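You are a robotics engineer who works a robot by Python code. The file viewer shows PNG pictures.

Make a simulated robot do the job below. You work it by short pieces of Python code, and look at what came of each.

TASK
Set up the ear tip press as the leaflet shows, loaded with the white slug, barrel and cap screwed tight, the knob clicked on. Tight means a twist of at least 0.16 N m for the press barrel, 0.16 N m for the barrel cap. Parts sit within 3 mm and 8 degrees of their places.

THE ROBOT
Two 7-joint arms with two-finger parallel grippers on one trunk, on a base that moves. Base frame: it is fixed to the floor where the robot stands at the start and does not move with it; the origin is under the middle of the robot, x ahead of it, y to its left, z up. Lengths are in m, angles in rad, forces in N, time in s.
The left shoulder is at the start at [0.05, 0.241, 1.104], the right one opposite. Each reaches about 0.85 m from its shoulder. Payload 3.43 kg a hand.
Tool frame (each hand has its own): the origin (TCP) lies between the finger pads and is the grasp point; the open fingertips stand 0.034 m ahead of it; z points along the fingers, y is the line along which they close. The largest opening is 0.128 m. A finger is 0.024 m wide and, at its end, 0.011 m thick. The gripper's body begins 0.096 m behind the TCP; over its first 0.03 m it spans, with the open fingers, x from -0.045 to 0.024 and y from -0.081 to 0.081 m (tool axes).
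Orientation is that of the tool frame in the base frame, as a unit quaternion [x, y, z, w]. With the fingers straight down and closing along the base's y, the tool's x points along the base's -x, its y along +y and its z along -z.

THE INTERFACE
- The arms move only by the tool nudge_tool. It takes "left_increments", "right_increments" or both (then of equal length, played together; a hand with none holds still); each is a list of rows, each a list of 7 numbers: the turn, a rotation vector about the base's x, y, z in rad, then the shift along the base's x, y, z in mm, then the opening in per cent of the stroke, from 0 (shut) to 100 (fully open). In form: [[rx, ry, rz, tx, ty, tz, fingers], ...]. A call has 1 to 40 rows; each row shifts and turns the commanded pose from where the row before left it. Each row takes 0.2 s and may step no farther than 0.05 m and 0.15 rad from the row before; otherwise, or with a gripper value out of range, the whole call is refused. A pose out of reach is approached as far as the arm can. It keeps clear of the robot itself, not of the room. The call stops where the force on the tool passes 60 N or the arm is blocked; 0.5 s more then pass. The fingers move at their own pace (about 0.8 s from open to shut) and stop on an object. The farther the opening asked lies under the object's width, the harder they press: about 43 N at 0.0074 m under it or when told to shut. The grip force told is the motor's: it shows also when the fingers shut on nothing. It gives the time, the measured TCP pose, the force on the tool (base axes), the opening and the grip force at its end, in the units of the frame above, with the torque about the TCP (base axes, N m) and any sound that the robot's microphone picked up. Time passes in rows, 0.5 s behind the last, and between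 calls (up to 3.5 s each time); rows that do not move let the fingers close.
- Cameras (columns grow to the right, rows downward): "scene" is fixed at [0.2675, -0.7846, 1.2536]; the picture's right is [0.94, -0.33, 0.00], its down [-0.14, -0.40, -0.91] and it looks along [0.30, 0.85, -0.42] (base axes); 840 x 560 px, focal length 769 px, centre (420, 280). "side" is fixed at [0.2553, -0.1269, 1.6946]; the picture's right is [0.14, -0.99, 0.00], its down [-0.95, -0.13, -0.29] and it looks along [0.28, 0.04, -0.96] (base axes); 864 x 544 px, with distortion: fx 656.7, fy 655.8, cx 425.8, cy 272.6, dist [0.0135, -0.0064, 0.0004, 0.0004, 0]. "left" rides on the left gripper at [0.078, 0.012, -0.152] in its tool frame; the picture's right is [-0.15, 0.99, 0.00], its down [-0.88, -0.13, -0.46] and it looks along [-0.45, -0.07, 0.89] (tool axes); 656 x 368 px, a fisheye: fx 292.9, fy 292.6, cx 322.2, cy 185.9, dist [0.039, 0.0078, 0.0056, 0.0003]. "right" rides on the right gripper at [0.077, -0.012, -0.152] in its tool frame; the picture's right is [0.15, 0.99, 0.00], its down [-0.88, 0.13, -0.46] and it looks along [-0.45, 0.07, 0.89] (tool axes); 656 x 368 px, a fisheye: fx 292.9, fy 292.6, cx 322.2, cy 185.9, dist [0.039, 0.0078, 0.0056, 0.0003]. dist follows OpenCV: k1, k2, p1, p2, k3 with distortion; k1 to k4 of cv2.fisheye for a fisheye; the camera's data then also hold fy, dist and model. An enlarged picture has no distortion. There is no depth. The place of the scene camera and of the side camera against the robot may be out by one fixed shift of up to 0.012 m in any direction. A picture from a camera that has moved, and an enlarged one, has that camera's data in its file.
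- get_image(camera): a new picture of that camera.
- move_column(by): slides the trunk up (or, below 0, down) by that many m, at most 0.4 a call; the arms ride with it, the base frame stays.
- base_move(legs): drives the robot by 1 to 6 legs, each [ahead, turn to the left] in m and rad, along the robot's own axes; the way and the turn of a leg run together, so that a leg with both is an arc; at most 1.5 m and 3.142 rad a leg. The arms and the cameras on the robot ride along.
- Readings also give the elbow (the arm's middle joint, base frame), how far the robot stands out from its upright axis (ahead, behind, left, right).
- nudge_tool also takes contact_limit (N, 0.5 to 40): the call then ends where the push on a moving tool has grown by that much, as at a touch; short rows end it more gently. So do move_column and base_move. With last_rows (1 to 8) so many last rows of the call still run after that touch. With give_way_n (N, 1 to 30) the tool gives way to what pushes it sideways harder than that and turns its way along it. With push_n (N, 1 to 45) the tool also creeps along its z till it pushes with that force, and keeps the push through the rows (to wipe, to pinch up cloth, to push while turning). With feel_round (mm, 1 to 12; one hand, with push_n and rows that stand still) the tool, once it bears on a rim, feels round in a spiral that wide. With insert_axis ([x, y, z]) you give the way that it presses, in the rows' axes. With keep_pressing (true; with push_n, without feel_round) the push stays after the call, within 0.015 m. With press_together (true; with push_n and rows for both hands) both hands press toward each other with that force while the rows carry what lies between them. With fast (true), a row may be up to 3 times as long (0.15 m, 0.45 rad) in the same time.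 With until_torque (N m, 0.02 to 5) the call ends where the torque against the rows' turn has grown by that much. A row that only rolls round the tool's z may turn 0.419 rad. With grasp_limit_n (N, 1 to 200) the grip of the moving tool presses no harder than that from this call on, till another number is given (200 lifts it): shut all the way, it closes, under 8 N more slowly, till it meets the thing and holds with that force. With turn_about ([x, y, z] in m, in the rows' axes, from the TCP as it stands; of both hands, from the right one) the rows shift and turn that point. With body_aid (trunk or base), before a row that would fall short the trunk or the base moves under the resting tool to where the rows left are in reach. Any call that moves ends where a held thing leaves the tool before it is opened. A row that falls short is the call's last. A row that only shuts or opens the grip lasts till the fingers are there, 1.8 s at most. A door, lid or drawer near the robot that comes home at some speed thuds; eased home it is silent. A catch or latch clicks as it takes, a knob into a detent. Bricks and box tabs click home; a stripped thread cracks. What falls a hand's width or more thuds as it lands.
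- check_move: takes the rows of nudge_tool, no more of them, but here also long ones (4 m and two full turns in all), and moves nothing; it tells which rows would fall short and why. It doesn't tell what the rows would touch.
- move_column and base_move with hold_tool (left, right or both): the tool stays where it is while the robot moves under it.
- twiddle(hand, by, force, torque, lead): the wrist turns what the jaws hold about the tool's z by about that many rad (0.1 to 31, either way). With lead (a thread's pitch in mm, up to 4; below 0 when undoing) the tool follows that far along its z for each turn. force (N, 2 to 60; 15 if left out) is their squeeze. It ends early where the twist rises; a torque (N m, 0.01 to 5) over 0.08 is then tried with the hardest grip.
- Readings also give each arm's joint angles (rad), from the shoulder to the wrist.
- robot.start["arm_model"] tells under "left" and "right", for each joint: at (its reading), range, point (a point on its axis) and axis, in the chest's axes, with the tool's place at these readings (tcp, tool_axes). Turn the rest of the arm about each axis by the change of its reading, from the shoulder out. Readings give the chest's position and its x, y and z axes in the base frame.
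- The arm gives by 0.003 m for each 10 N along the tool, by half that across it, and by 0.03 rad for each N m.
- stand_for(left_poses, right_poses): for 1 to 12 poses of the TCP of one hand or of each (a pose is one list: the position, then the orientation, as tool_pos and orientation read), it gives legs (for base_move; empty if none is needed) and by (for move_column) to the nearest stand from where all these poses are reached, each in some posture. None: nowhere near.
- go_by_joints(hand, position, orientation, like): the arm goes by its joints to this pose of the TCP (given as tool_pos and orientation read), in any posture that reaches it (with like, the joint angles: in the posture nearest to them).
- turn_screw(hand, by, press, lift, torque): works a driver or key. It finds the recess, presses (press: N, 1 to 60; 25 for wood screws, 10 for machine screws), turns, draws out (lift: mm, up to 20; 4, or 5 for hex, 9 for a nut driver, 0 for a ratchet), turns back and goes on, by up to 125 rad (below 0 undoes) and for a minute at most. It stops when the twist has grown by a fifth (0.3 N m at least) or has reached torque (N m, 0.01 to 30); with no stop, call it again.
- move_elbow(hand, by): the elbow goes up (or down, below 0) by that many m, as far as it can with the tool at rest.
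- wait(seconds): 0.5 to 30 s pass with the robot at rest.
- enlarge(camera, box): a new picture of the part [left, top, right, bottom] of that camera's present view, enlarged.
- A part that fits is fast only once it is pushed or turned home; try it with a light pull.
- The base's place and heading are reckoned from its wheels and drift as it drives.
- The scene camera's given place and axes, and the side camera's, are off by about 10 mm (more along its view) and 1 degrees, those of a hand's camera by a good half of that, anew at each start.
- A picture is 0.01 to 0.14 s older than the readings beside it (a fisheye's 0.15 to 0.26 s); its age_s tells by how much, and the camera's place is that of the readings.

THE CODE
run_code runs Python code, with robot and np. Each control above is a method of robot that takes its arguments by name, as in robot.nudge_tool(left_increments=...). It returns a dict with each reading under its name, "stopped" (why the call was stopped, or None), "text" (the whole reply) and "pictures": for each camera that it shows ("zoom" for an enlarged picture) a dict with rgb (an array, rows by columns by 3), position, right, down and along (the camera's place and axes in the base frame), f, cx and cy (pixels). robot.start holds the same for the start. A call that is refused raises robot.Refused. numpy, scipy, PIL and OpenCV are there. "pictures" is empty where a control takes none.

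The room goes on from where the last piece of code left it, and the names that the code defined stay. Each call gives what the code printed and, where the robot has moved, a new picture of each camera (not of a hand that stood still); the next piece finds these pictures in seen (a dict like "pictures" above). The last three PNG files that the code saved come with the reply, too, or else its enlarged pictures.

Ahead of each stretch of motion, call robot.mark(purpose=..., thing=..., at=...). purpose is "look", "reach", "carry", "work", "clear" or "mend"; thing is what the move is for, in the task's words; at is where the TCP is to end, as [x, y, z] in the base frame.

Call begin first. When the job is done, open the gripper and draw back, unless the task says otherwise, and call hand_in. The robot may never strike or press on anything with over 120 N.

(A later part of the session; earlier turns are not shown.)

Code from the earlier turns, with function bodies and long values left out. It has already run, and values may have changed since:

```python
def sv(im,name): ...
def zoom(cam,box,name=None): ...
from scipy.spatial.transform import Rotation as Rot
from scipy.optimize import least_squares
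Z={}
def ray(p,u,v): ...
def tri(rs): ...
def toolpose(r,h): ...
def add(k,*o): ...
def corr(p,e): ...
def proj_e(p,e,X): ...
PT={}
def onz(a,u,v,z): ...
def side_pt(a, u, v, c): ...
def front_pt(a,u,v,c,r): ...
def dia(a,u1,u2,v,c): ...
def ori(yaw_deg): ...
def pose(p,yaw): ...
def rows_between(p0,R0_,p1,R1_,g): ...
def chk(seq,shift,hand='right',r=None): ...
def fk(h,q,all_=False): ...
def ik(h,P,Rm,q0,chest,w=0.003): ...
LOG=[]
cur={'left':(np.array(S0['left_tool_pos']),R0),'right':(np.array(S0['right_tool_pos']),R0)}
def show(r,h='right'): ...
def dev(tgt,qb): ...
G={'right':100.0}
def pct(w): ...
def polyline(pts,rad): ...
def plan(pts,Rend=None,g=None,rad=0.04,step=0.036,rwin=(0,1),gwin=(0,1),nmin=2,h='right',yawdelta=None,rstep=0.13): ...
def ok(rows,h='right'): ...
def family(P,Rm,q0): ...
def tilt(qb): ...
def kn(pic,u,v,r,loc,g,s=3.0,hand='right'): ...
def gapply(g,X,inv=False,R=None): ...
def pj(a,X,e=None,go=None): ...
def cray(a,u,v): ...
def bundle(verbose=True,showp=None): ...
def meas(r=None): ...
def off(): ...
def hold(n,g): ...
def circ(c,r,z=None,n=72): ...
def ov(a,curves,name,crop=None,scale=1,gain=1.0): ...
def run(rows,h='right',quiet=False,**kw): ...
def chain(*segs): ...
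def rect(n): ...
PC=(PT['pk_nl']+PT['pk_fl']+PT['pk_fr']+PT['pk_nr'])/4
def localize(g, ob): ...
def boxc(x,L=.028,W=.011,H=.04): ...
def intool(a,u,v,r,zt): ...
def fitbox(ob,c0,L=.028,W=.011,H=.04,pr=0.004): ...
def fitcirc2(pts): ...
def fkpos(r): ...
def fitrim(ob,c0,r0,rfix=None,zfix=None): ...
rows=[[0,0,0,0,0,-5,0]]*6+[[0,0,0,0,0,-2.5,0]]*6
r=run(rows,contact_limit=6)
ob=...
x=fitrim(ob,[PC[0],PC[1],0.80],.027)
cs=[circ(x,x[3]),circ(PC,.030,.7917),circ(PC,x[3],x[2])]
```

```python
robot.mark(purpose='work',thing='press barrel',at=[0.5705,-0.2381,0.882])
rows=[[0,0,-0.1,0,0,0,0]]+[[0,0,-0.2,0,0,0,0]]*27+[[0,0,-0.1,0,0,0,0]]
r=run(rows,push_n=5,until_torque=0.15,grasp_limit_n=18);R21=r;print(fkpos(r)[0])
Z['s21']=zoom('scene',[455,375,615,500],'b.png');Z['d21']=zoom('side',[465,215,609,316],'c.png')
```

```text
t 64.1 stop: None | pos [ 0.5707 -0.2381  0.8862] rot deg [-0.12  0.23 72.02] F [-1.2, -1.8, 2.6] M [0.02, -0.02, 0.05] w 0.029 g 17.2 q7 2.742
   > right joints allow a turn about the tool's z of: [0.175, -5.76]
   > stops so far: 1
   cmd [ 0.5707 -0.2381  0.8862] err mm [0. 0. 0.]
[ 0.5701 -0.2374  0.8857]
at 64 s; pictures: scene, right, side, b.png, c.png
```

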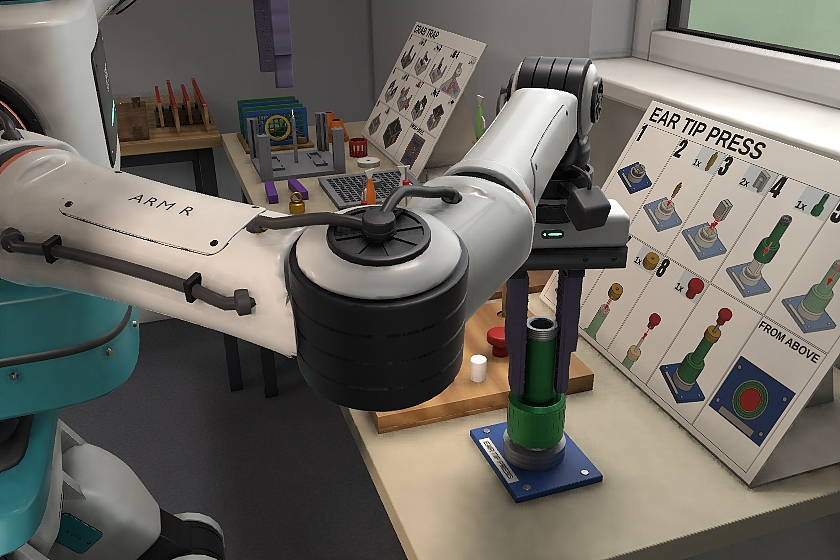

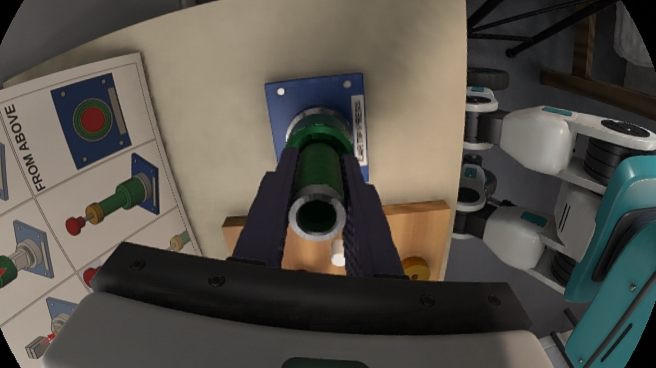

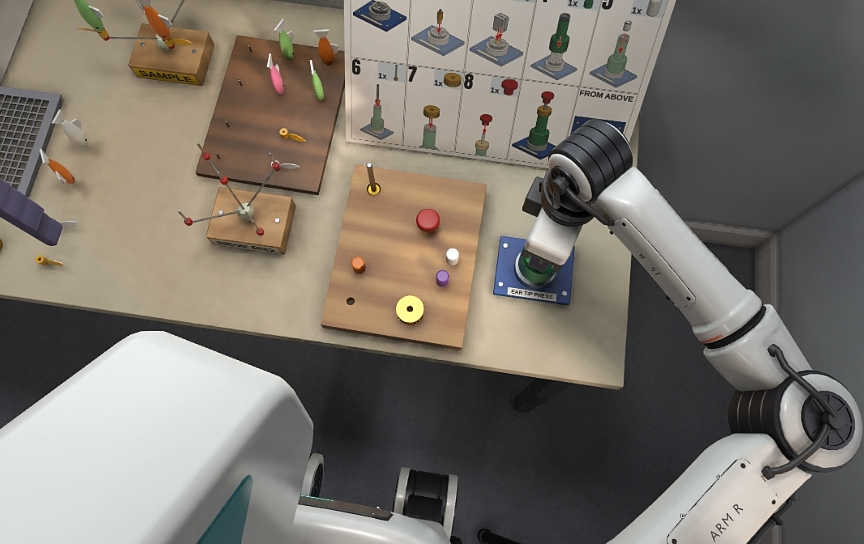

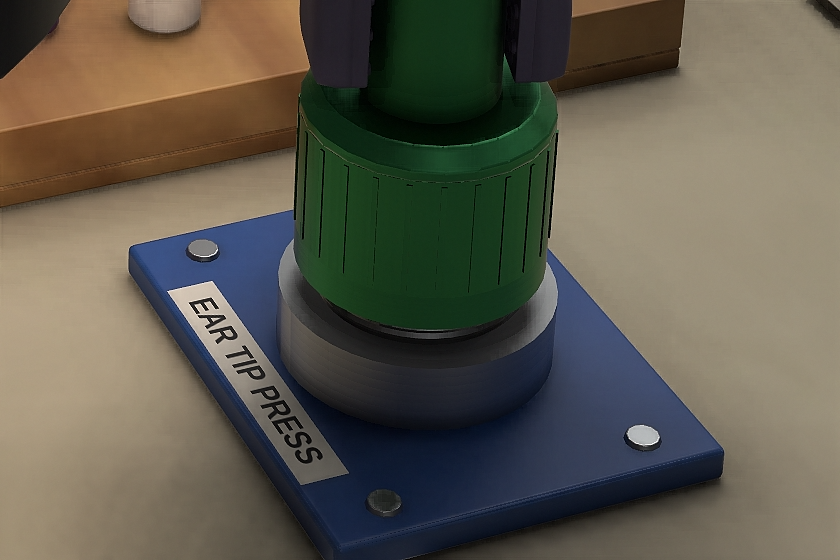

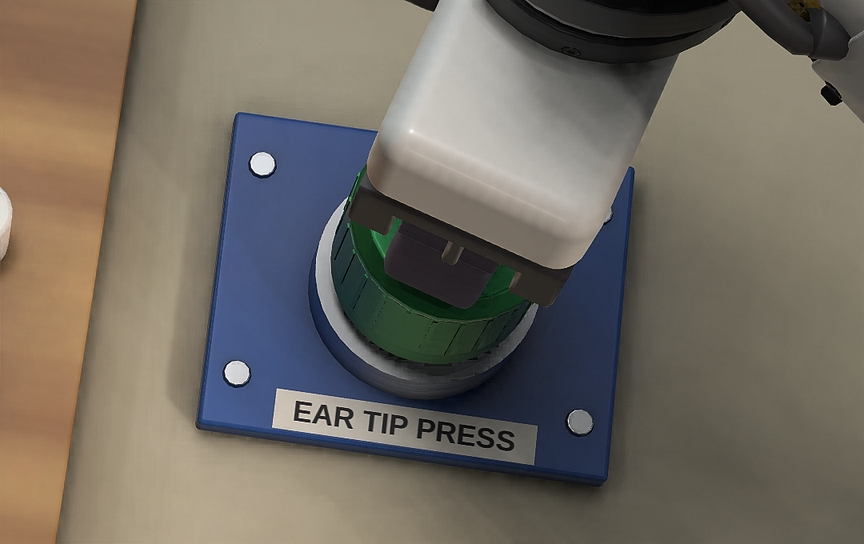

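```python
robot.mark(purpose='work',thing='press barrel',at=[0.5705,-0.2381,0.880])
r=robot.twiddle(hand='right',by=25.0,force=18,torque=0.28,lead=2.0);LOG.append(r);show(r);R22=r;print(fkpos(r)[0]);print(r['text'])
Z['s22']=zoom('scene',[455,375,615,500],'b.png')
```

```text
t 128.1 stop: the twist at the wrist rose to the torque asked for | pos [ 0.5699 -0.2379  0.8812] rot deg [ -0.09   0.24 -93.89] F [-0.1, -0.2, 0.0] M [0.0, -0.01, 0.03] w 0.0453 g 0.1 q7 -0.654
   > stops so far: 1
   > fingers rolled: 13.334
   > strokes: 7
   > stopped: the twist at the wrist rose to the torque asked for
[ 0.5698 -0.2371  0.8807]
time_s: 128.1
left_tool_pos: [0.4426, 0.3604, 1.08]
left_orientation: [0.0, 1.0, 0.0, 0.0]
left_force: [-0.6, 0.4, 0.0]
left_mean force: [0.01, 0.22, -0.07]
left_moment: [0.0, 0.01, 0.01]
left_gripper_width: 0.1281
left_grip_force: 0.0
left_joint angles: [2.217, 1.225, -1.632, 1.873, -1.175, 2.018, -2.407]
left_elbow: [0.2316, 0.5246, 1.1776]
right_tool_pos: [0.5699, -0.2379, 0.8812]
right_orientation: [0.731, 0.683, 0.001, -0.002]
right_force: [-0.1, -0.2, 0.0]
right_mean force: [0.16, -0.16, 0.09]
right_moment: [0.0, -0.01, 0.03]
right_gripper_width: 0.0453
right_grip_force: 0.1
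right_joint angles: [1.332, 0.785, -1.206, 1.679, -1.717, 1.775, -0.654]
right_elbow: [0.3601, -0.4455, 1.0572]
trunk travel left (down, up): [-0.277, 0.124]
robot x, y, heading: [0.0834, -0.0018, 0.003]
stands out: [0.553, 0.28, 0.589, 0.518]
chest position: [0.0826, 0.0013, 1.1055]
chest axes: [[1.0, 0.0003, 0.0], [-0.0003, 1.0, 0.0], [0.0, 0.0, 1.0]]
stops so far: 1
fingers rolled: 13.334
strokes: 7
stopped: the twist at the wrist rose to the torque asked for
at 128 s; pictures: scene, right, side, b.png
```

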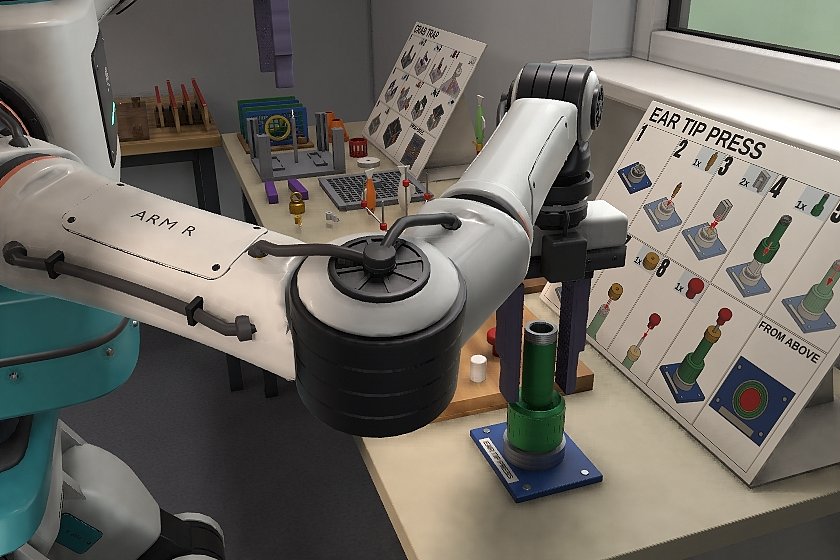

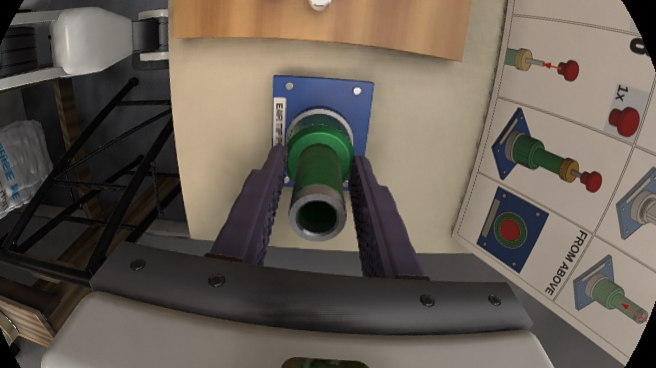

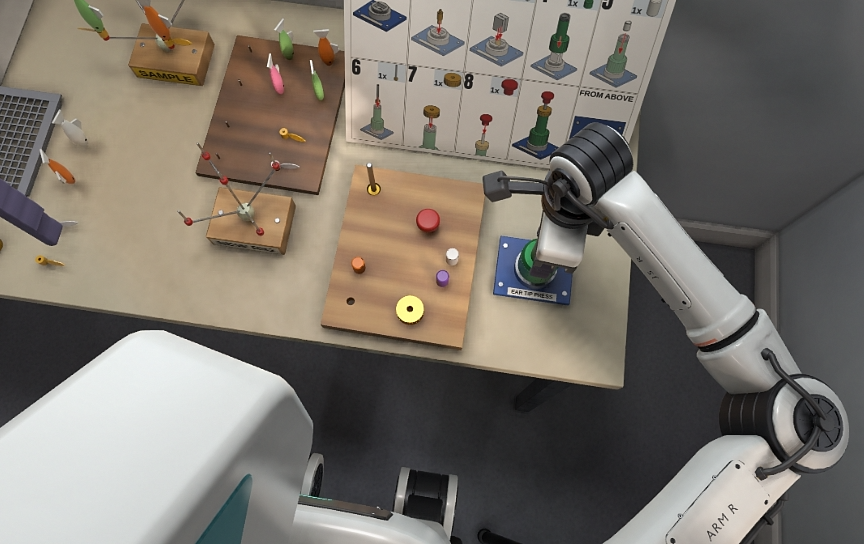

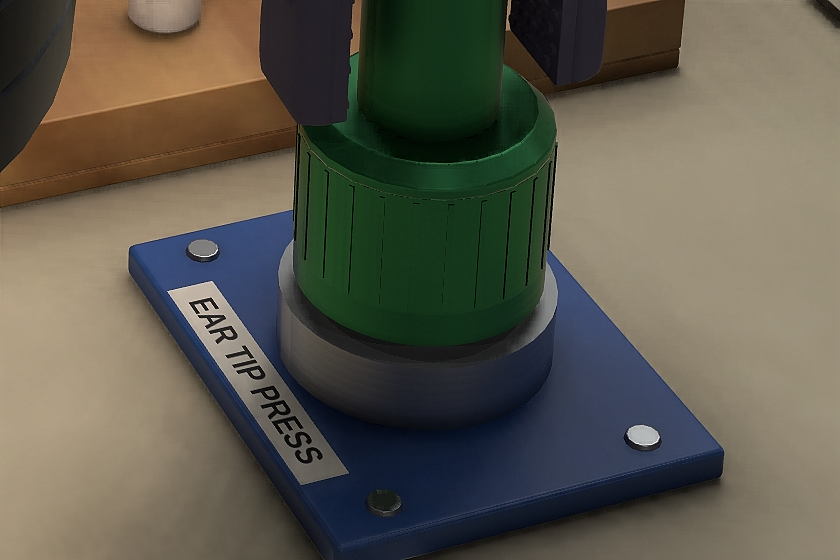

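```python
Z['s22T']=zoom('scene',[490,305,600,378],'a.png');Z['dL']=zoom('side',[490,85,630,173],'b.png')
print('bottom',front_pt('s22',425,346,PC,.027))
cur['right']=(np.array([0.5700,-0.2375,0.8810]),Rot.from_quat(R22['right_orientation']));G['right']=pct(0.0453)
W=PT['white'].copy()
robot.mark(purpose='clear',thing='press barrel',at=[0.57,-0.2375,0.965])
p=cur['right'][0]
rows=plan([[p[0],p[1],0.975],[W[0],W[1]-0.003,0.975],[W[0],W[1],0.862]],ori(0),pct(.030),rad=0.025,rwin=(0.22,0.85),gwin=(0.4,0.8));print(len(rows),ok(rows))
robot.mark(purpose='reach',thing='white slug',at=[W[0],W[1],0.841])
r=run(rows);R23=r;print(fkpos(r)[0])
Z['r23A']=zoom('right',[265,110,375,220],'c.png')
```

```text
bottom 0.795
24 every row is in reach
t 133.5 stop: None | pos [ 0.5624 -0.1202  0.8607] rot deg [0.   0.23 0.23] F [0.2, -0.3, 0.4] M [-0.01, 0.01, 0.0] w 0.0301 g 0.0 q7 -2.04
   > right joints allow a turn about the tool's z of: [5.061, -0.873]
   > stops so far: 1
   cmd [ 0.5621 -0.1178  0.862 ] err mm [ 0.3 -2.4 -1.3]
[ 0.5623 -0.1196  0.8603]
at 134 s; pictures: scene, right, side, a.png, b.png, c.png
```

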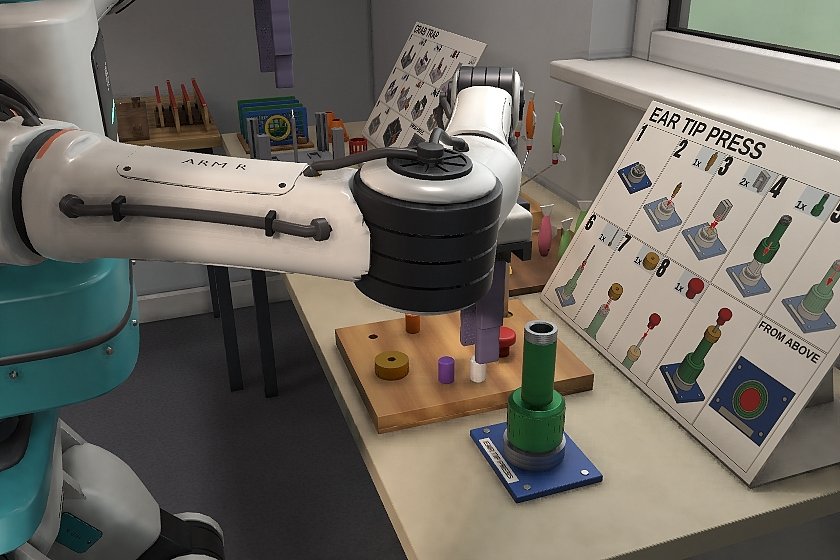

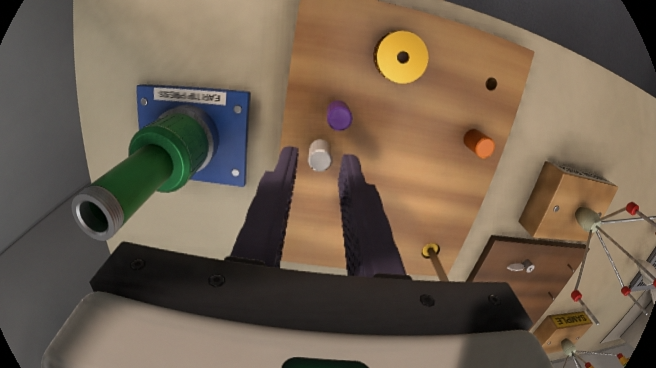

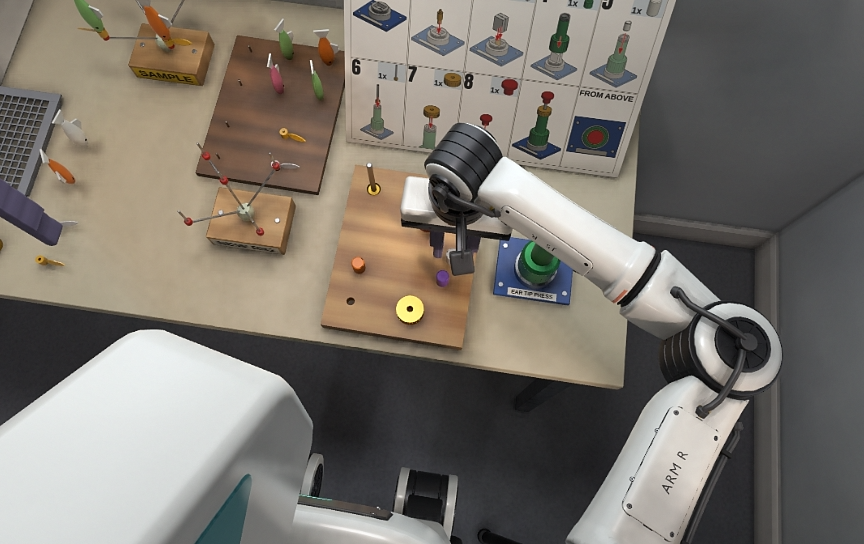

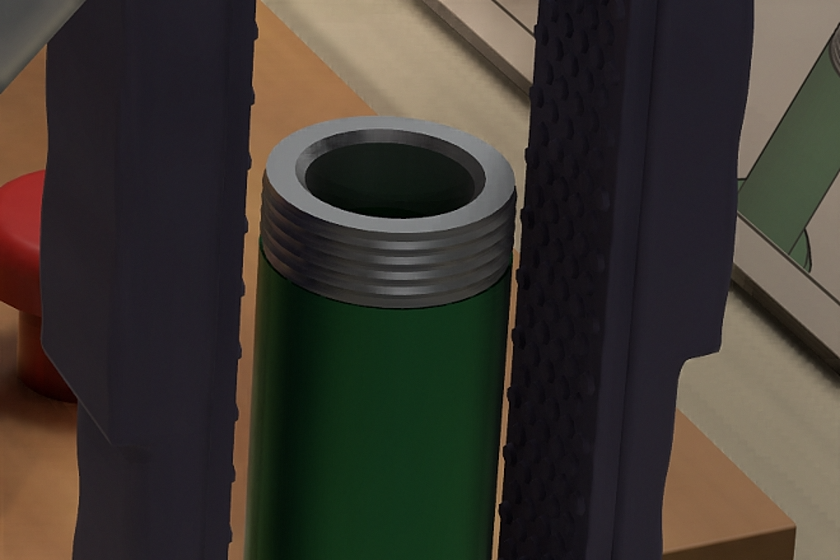

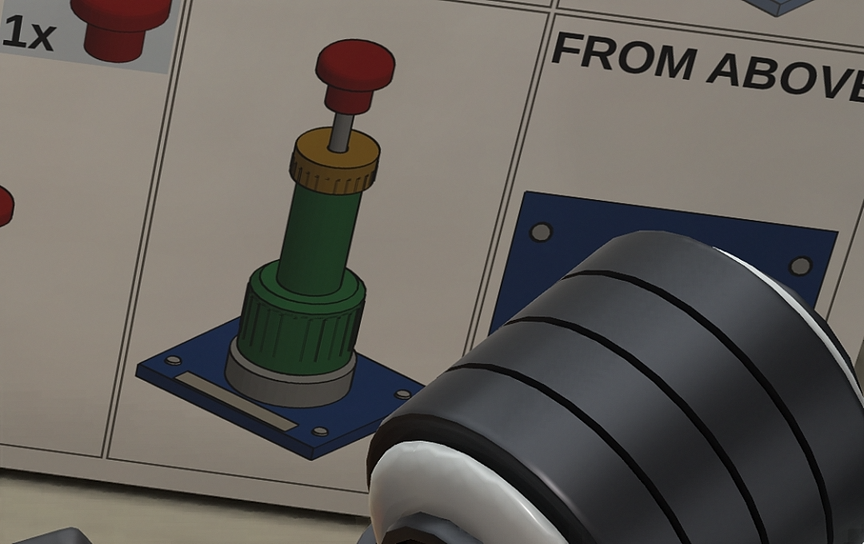

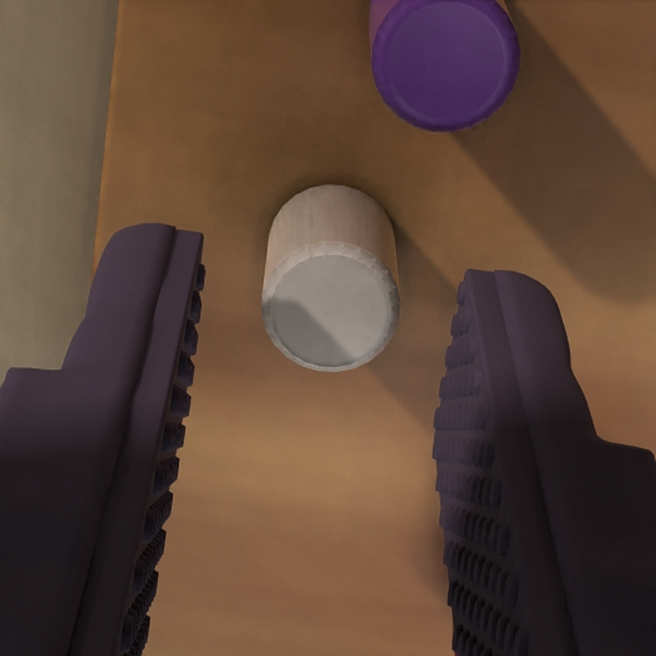

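```python
s=intool('r23A',331,310,R23,0.8605-0.8152);print('slug in tool',s*1000)
Z['s23T']=zoom('scene',[490,305,600,378])
BT=np.r_[PC[:2],side_pt('s22T',390,173,PC)[1]];print('barrel top',BT,side_pt('s22T',390,173,PC),dia('s22T',266,515,173,PC),dia('s22T',305,476,178,PC))
p=cur['right'][0]
tg=np.array([p[0]-(s[0]+0.0006)*0.8,p[1]+(s[1]-0.0007)*0.8,0.8415])
robot.mark(purpose='reach',thing='white slug',at=tg.tolist())
rows=plan([tg],None,pct(.025),step=0.011,nmin=3)
r=run(rows+hold(1,0),grasp_limit_n=12);R24=r;print(fkpos(r)[0])
Z['r24A']=zoom('right',[270,120,370,220],'a.png');Z['s24']=zoom('scene',[420,320,560,413],'b.png')
```

```text
slug in tool [-0.1164  1.028  45.3   ]
barrel top [ 0.5706 -0.2388  0.9134] (np.float64(0.09), np.float64(0.9134)) ((np.float64(14.66), np.float64(0.9124)), (np.float64(14.49), np.float64(0.9147))) ((np.float64(10.04), np.float64(0.912)), (np.float64(10.0), np.float64(0.9136)))
t 135.3 stop: None | pos [ 0.5604 -0.1195  0.8397] rot deg [0.11 0.11 0.11] F [0.5, 0.1, 0.6] M [-0.03, -0.04, -0.02] w 0.0169 g 7.6 q7 -2.037
   > right joints allow a turn about the tool's z of: [5.061, -0.873]
   > stops so far: 1
   cmd [ 0.5617 -0.1176  0.8415] err mm [-1.3 -1.9 -1.8]
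[ 0.5603 -0.1192  0.8411]
at 135 s; pictures: scene, right, side, a.png, b.png
```

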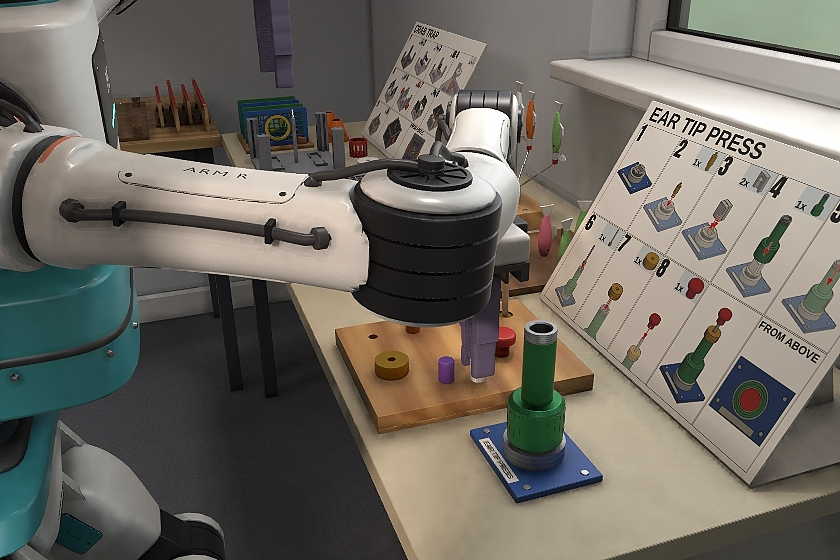

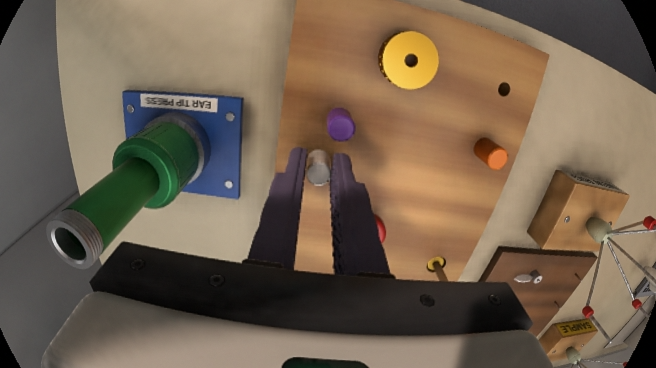

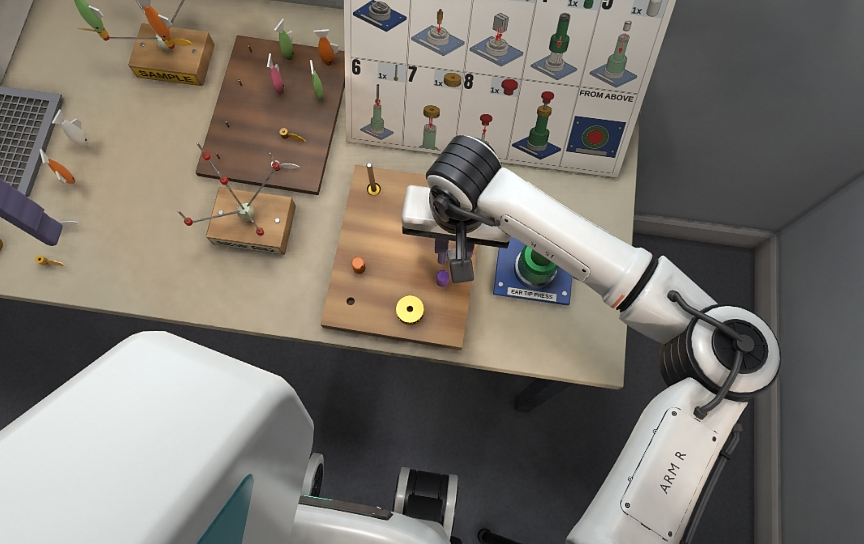

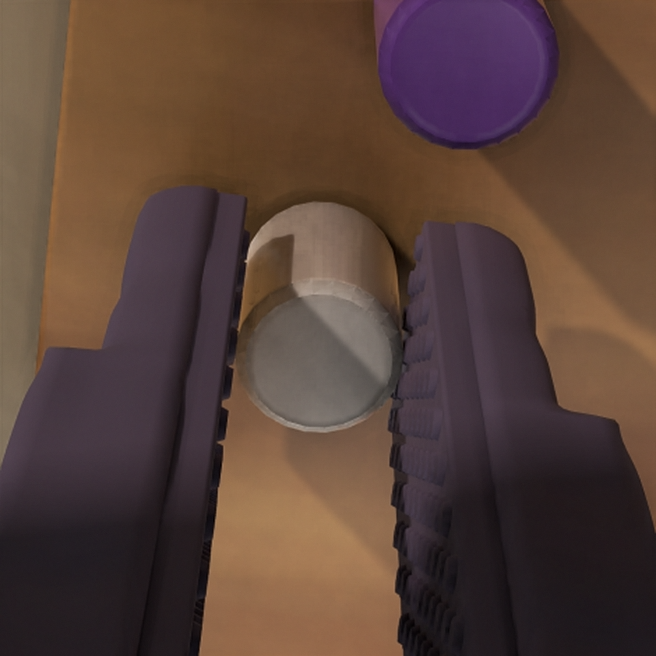

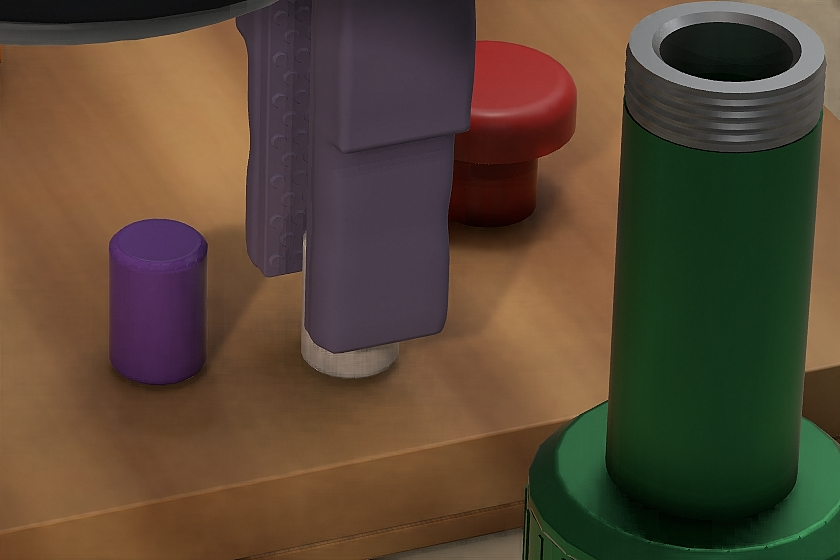

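```python
print(intool('r24A',320,360,R24,0.8408-0.8152)*1000)
cur['right']=(cur['right'][0]+[-0.0005,-0.0015,-0.0008],cur['right'][1])
p=cur['right'][0];tg=np.array([0.5685,-0.2376,0.969])
robot.mark(purpose='carry',thing='white slug',at=[tg[0],tg[1],0.950])
rows=plan([[p[0],p[1]-0.003,0.99],[tg[0],tg[1]+0.002,0.99],tg],None,0,rad=0.05);print(len(rows),ok(rows))
r=run(rows);R25=r;print(fkpos(r)[0])
Z['r25A']=zoom('right',[270,110,370,210],'a.png');Z['s25']=zoom('scene',[490,280,600,353],'b.png');Z['d25']=zoom('side',[490,200,610,276],'c.png')
```

```text
[-2.5528  1.0209 25.6   ]
11 every row is in reach
t 137.9 stop: None | pos [ 0.5678 -0.2369  0.9702] rot deg [0.23 0.11 0.11] F [0.5, -0.1, 0.4] M [-0.05, -0.04, 0.0] w 0.0169 g 8.1 q7 -2.279
   > right joints allow a turn about the tool's z of: [5.236, -0.698]
   > stops so far: 1
   cmd [ 0.5685 -0.2376  0.969 ] err mm [-0.7  0.7  1.2]
[ 0.5684 -0.2358  0.9714]
at 138 s; pictures: scene, right, side, a.png, b.png, c.png
```

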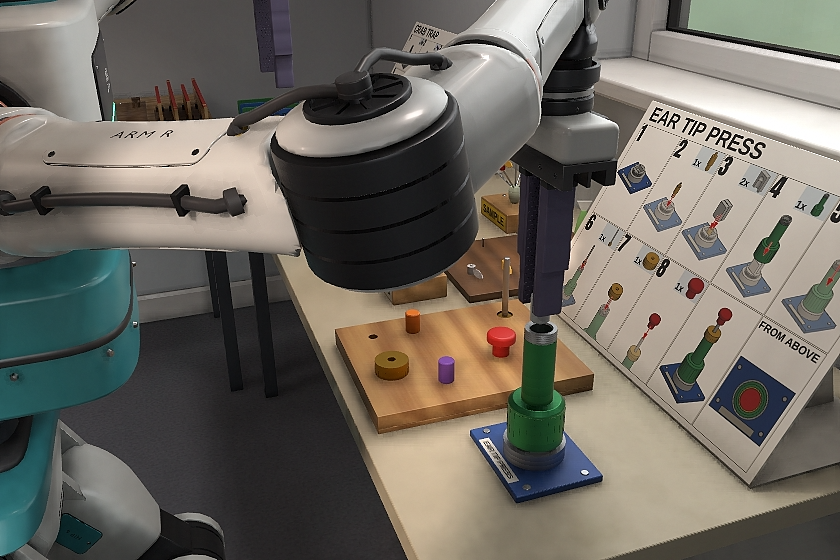

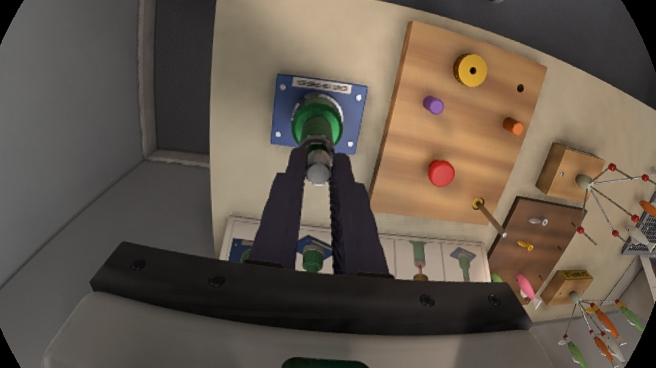

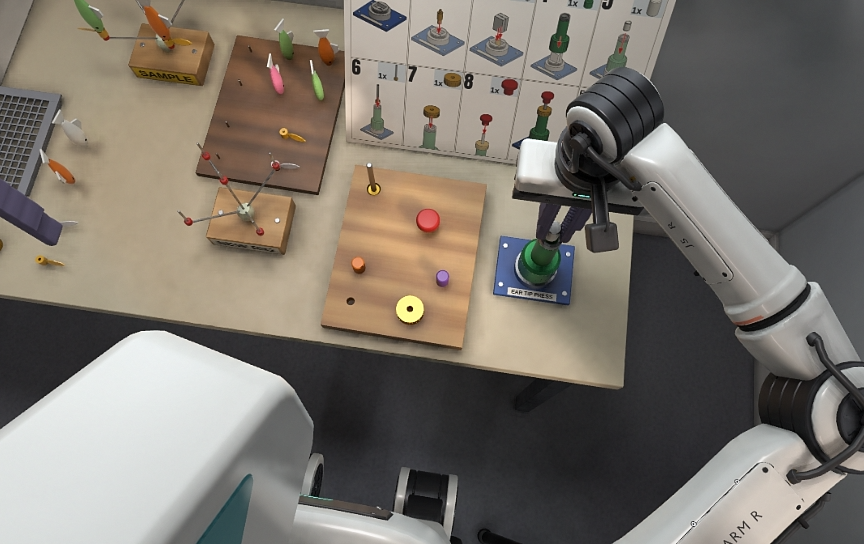

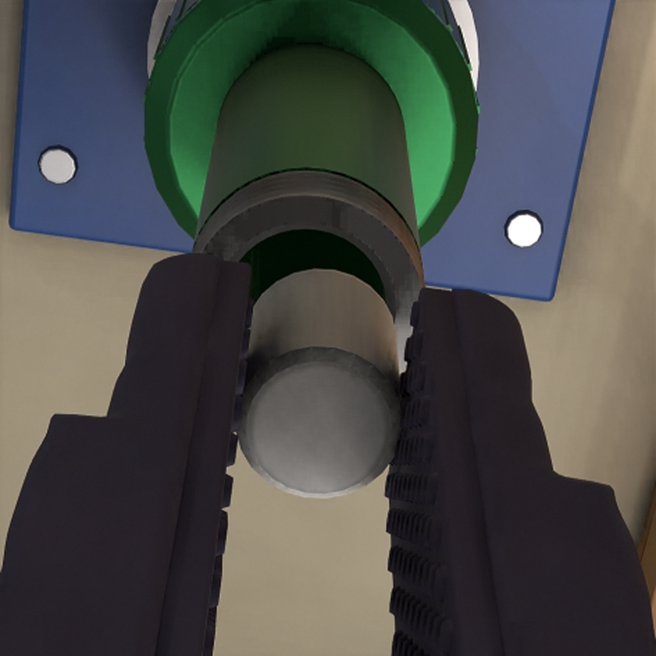

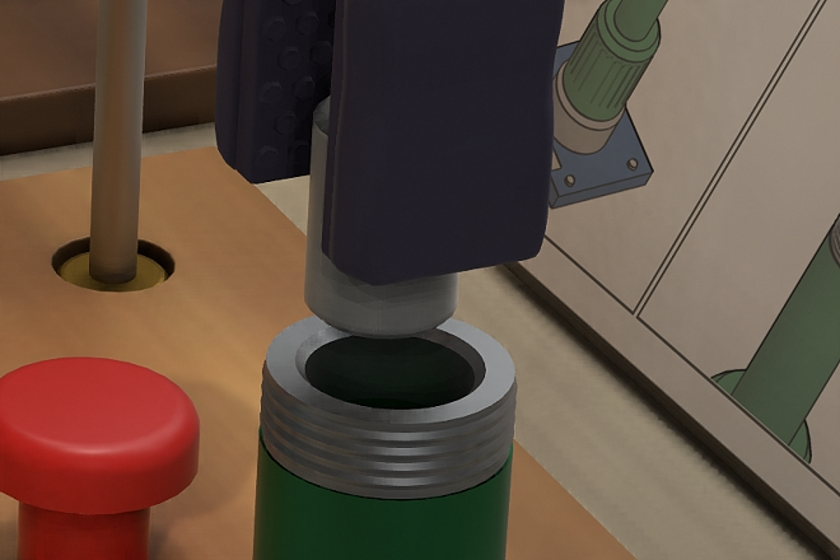

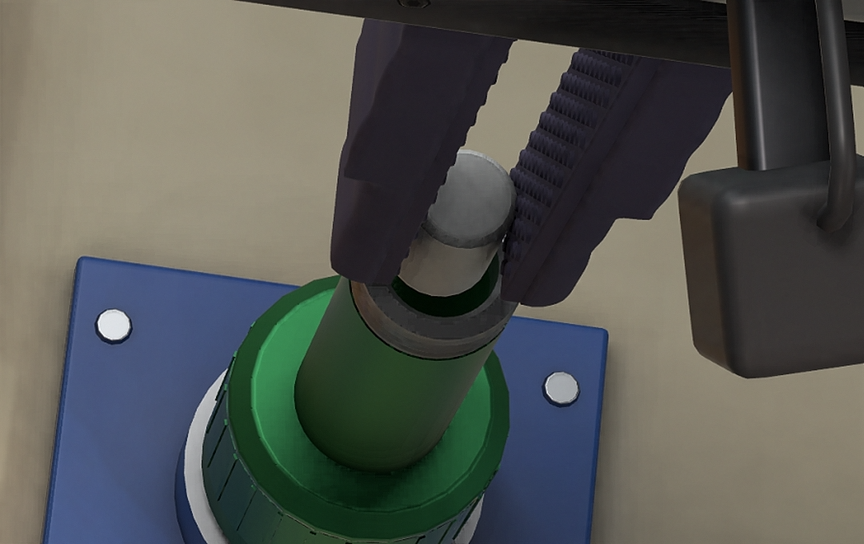

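```python
xb=fitrim([('s25',u,v) for u,v in ((266,360),(290,396),(340,418),(390,424),(450,417),(495,400),(515,372),(490,333),(290,329))]+[('d25',u,v) for u,v in ((358,284),(378,318),(410,336),(440,340),(480,332),(508,311))],BT,.0147)
xs=fitrim([('s25',u,v) for u,v in ((305,297),(325,323),(380,337),(430,329),(457,304))]+[('d25',u,v) for u,v in ((400,276),(420,291),(446,296),(475,287),(492,266))],BT+[0,0,.008],.0087)
print('slug - bore',((xs-xb)[:3]*1000).round(2))
cs=[circ(xs,xs[3]),circ(xb,xb[3]),circ(xb,.010,xb[2]-.0012)]
ov('s25',cs,'a.png',(230,220,560,450),2,1.6);ov('d25',cs,'b.png',(330,130,560,380),3,1.6)
```

```text
centre [ 0.5707 -0.2376  0.9128] rel PC [0.06 1.24] r 14.97 res [-0.78 -0.34  0.1  -0.1  -0.59 -0.22  0.17  0.47 -1.29  0.26  0.9   0.67  0.29  0.23  0.24]
centre [ 0.5696 -0.2367  0.9211] rel PC [-0.99  2.08] r 9.14 res [-0.49 -0.11  0.16 -0.23  0.05  0.26  0.18  0.05  0.05  0.08]
slug - bore [-1.05  0.84  8.31]
at 138 s; pictures: a.png, b.png
```

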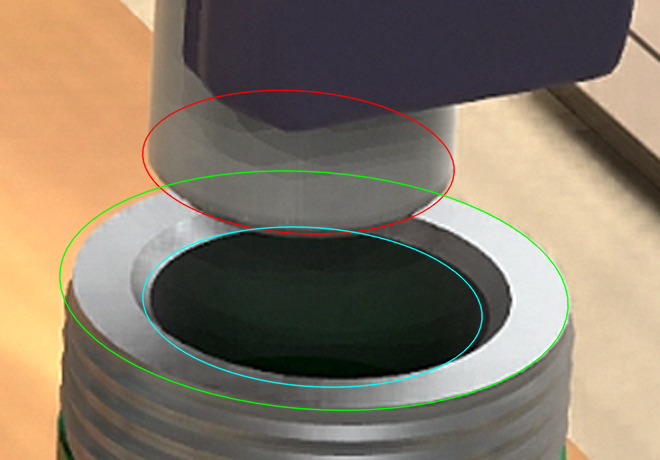

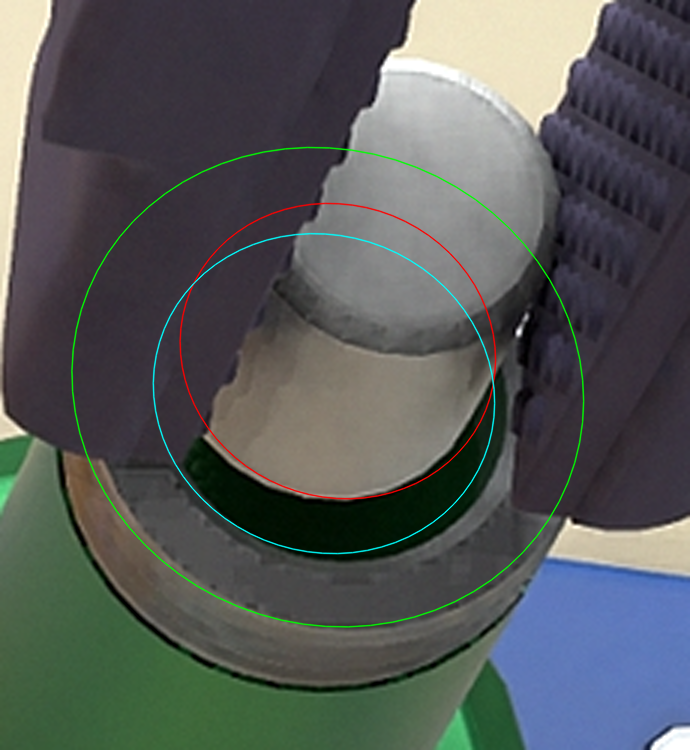

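```python
robot.mark(purpose='carry',thing='white slug',at=[0.5693,-0.2385,0.949])
rows=[[0,0,0,0.8,-0.9,-3,0],[0,0,0,0,0,-4,0],[0,0,0,0,0,-4,0],[0,0,0,0,0,-4,0],[0,0,0,0,0,-3.5,0],[0,0,0,0,0,-2.5,0]]
r=run(rows,contact_limit=3);R26=r;print(fkpos(r)[0])
Z['r26A']=zoom('right',[270,110,370,210],'a.png');Z['s26']=zoom('scene',[490,280,600,353],'b.png')
```

```text
t 139.2 stop: stopped in row 4 (right hand): the force on the tool changed by as much as was asked; the commanded pose now lies on the row's line, as far along as the tool got | pos [ 0.5698 -0.2375  0.9617] rot deg [0.11 0.11 0.11] F [1.0, -0.8, -0.4] M [-0.03, -0.03, -0.03] w 0.0169 g 8.0 q7 -2.283
   > right joints allow a turn about the tool's z of: [5.236, -0.698]
   > stops so far: 1
   > stopped in row 4 (right hand): the force on the tool changed by as much as was asked; the commanded pose now lies on the row's line, as far along as the tool got
   cmd [ 0.5693 -0.2385  0.9617] err mm [0.5 1.  0. ]
[ 0.5697 -0.2368  0.9625]
at 139 s; pictures: scene, right, side, a.png, b.png
```

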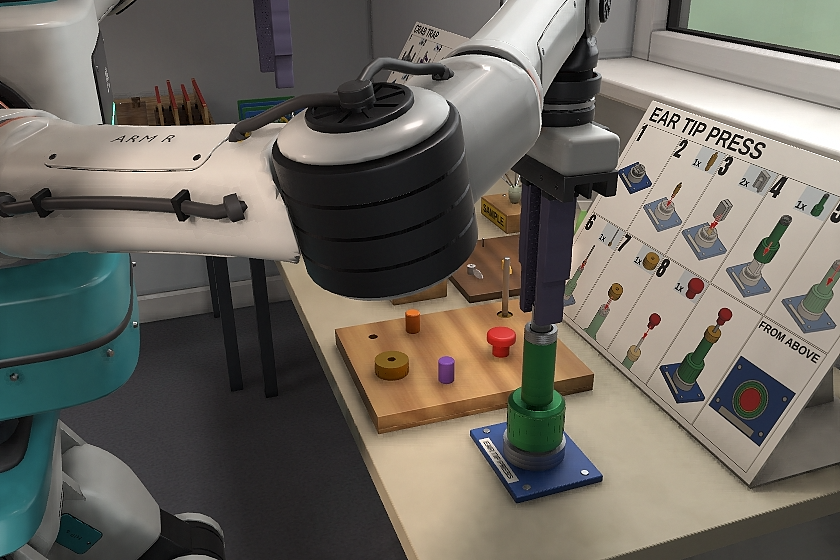

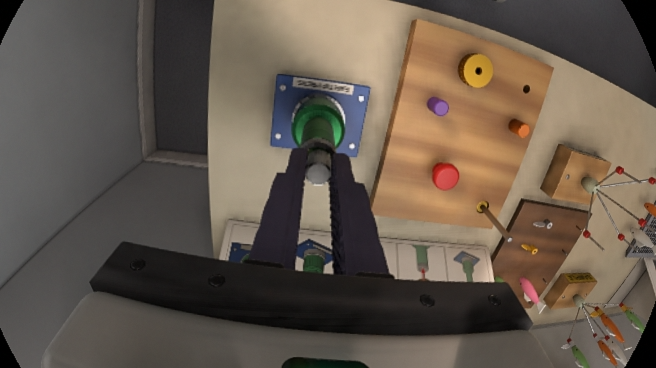

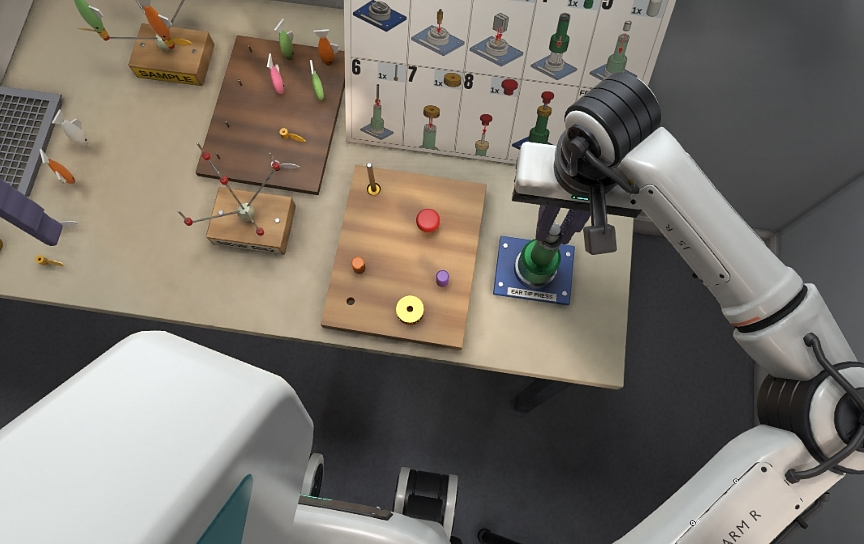

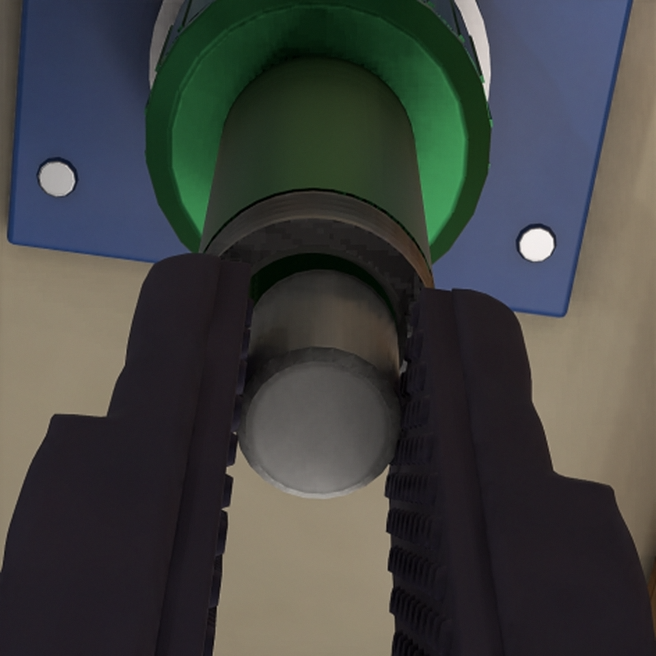

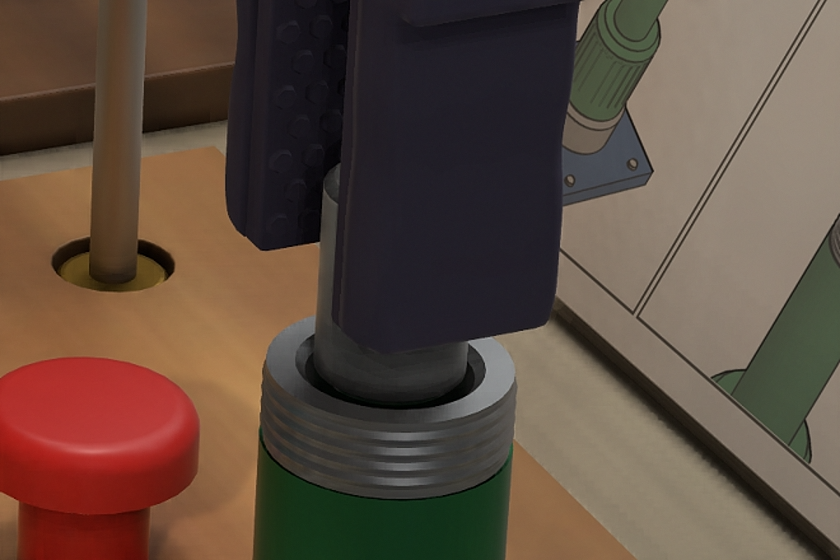

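```python
rows=[[0,0,0,-0.6,-0.7,0,0],[0,0,0,0,0,-1.5,0],[0,0,0,0,0,-3,0],[0,0,0,0,0,-4,0],[0,0,0,0,0,-3.5,0]]
r=run(rows,contact_limit=3);R27=r;print(fkpos(r)[0])
Z['r27A']=zoom('right',[270,110,370,210],'a.png');Z['s27']=zoom('scene',[490,280,600,353],'b.png')
```

```text
t 140.6 stop: None | pos [ 0.5694 -0.2377  0.9496] rot deg [0.23 0.11 0.11] F [0.1, 0.3, 0.9] M [-0.04, 0.01, -0.01] w 0.0169 g 8.3 q7 -2.283
   > right joints allow a turn about the tool's z of: [5.236, -0.698]
   > stops so far: 1
   cmd [ 0.5687 -0.2392  0.9497] err mm [ 0.7  1.5 -0.1]
[ 0.5689 -0.238   0.9505]
at 141 s; pictures: scene, right, side, a.png, b.png
```

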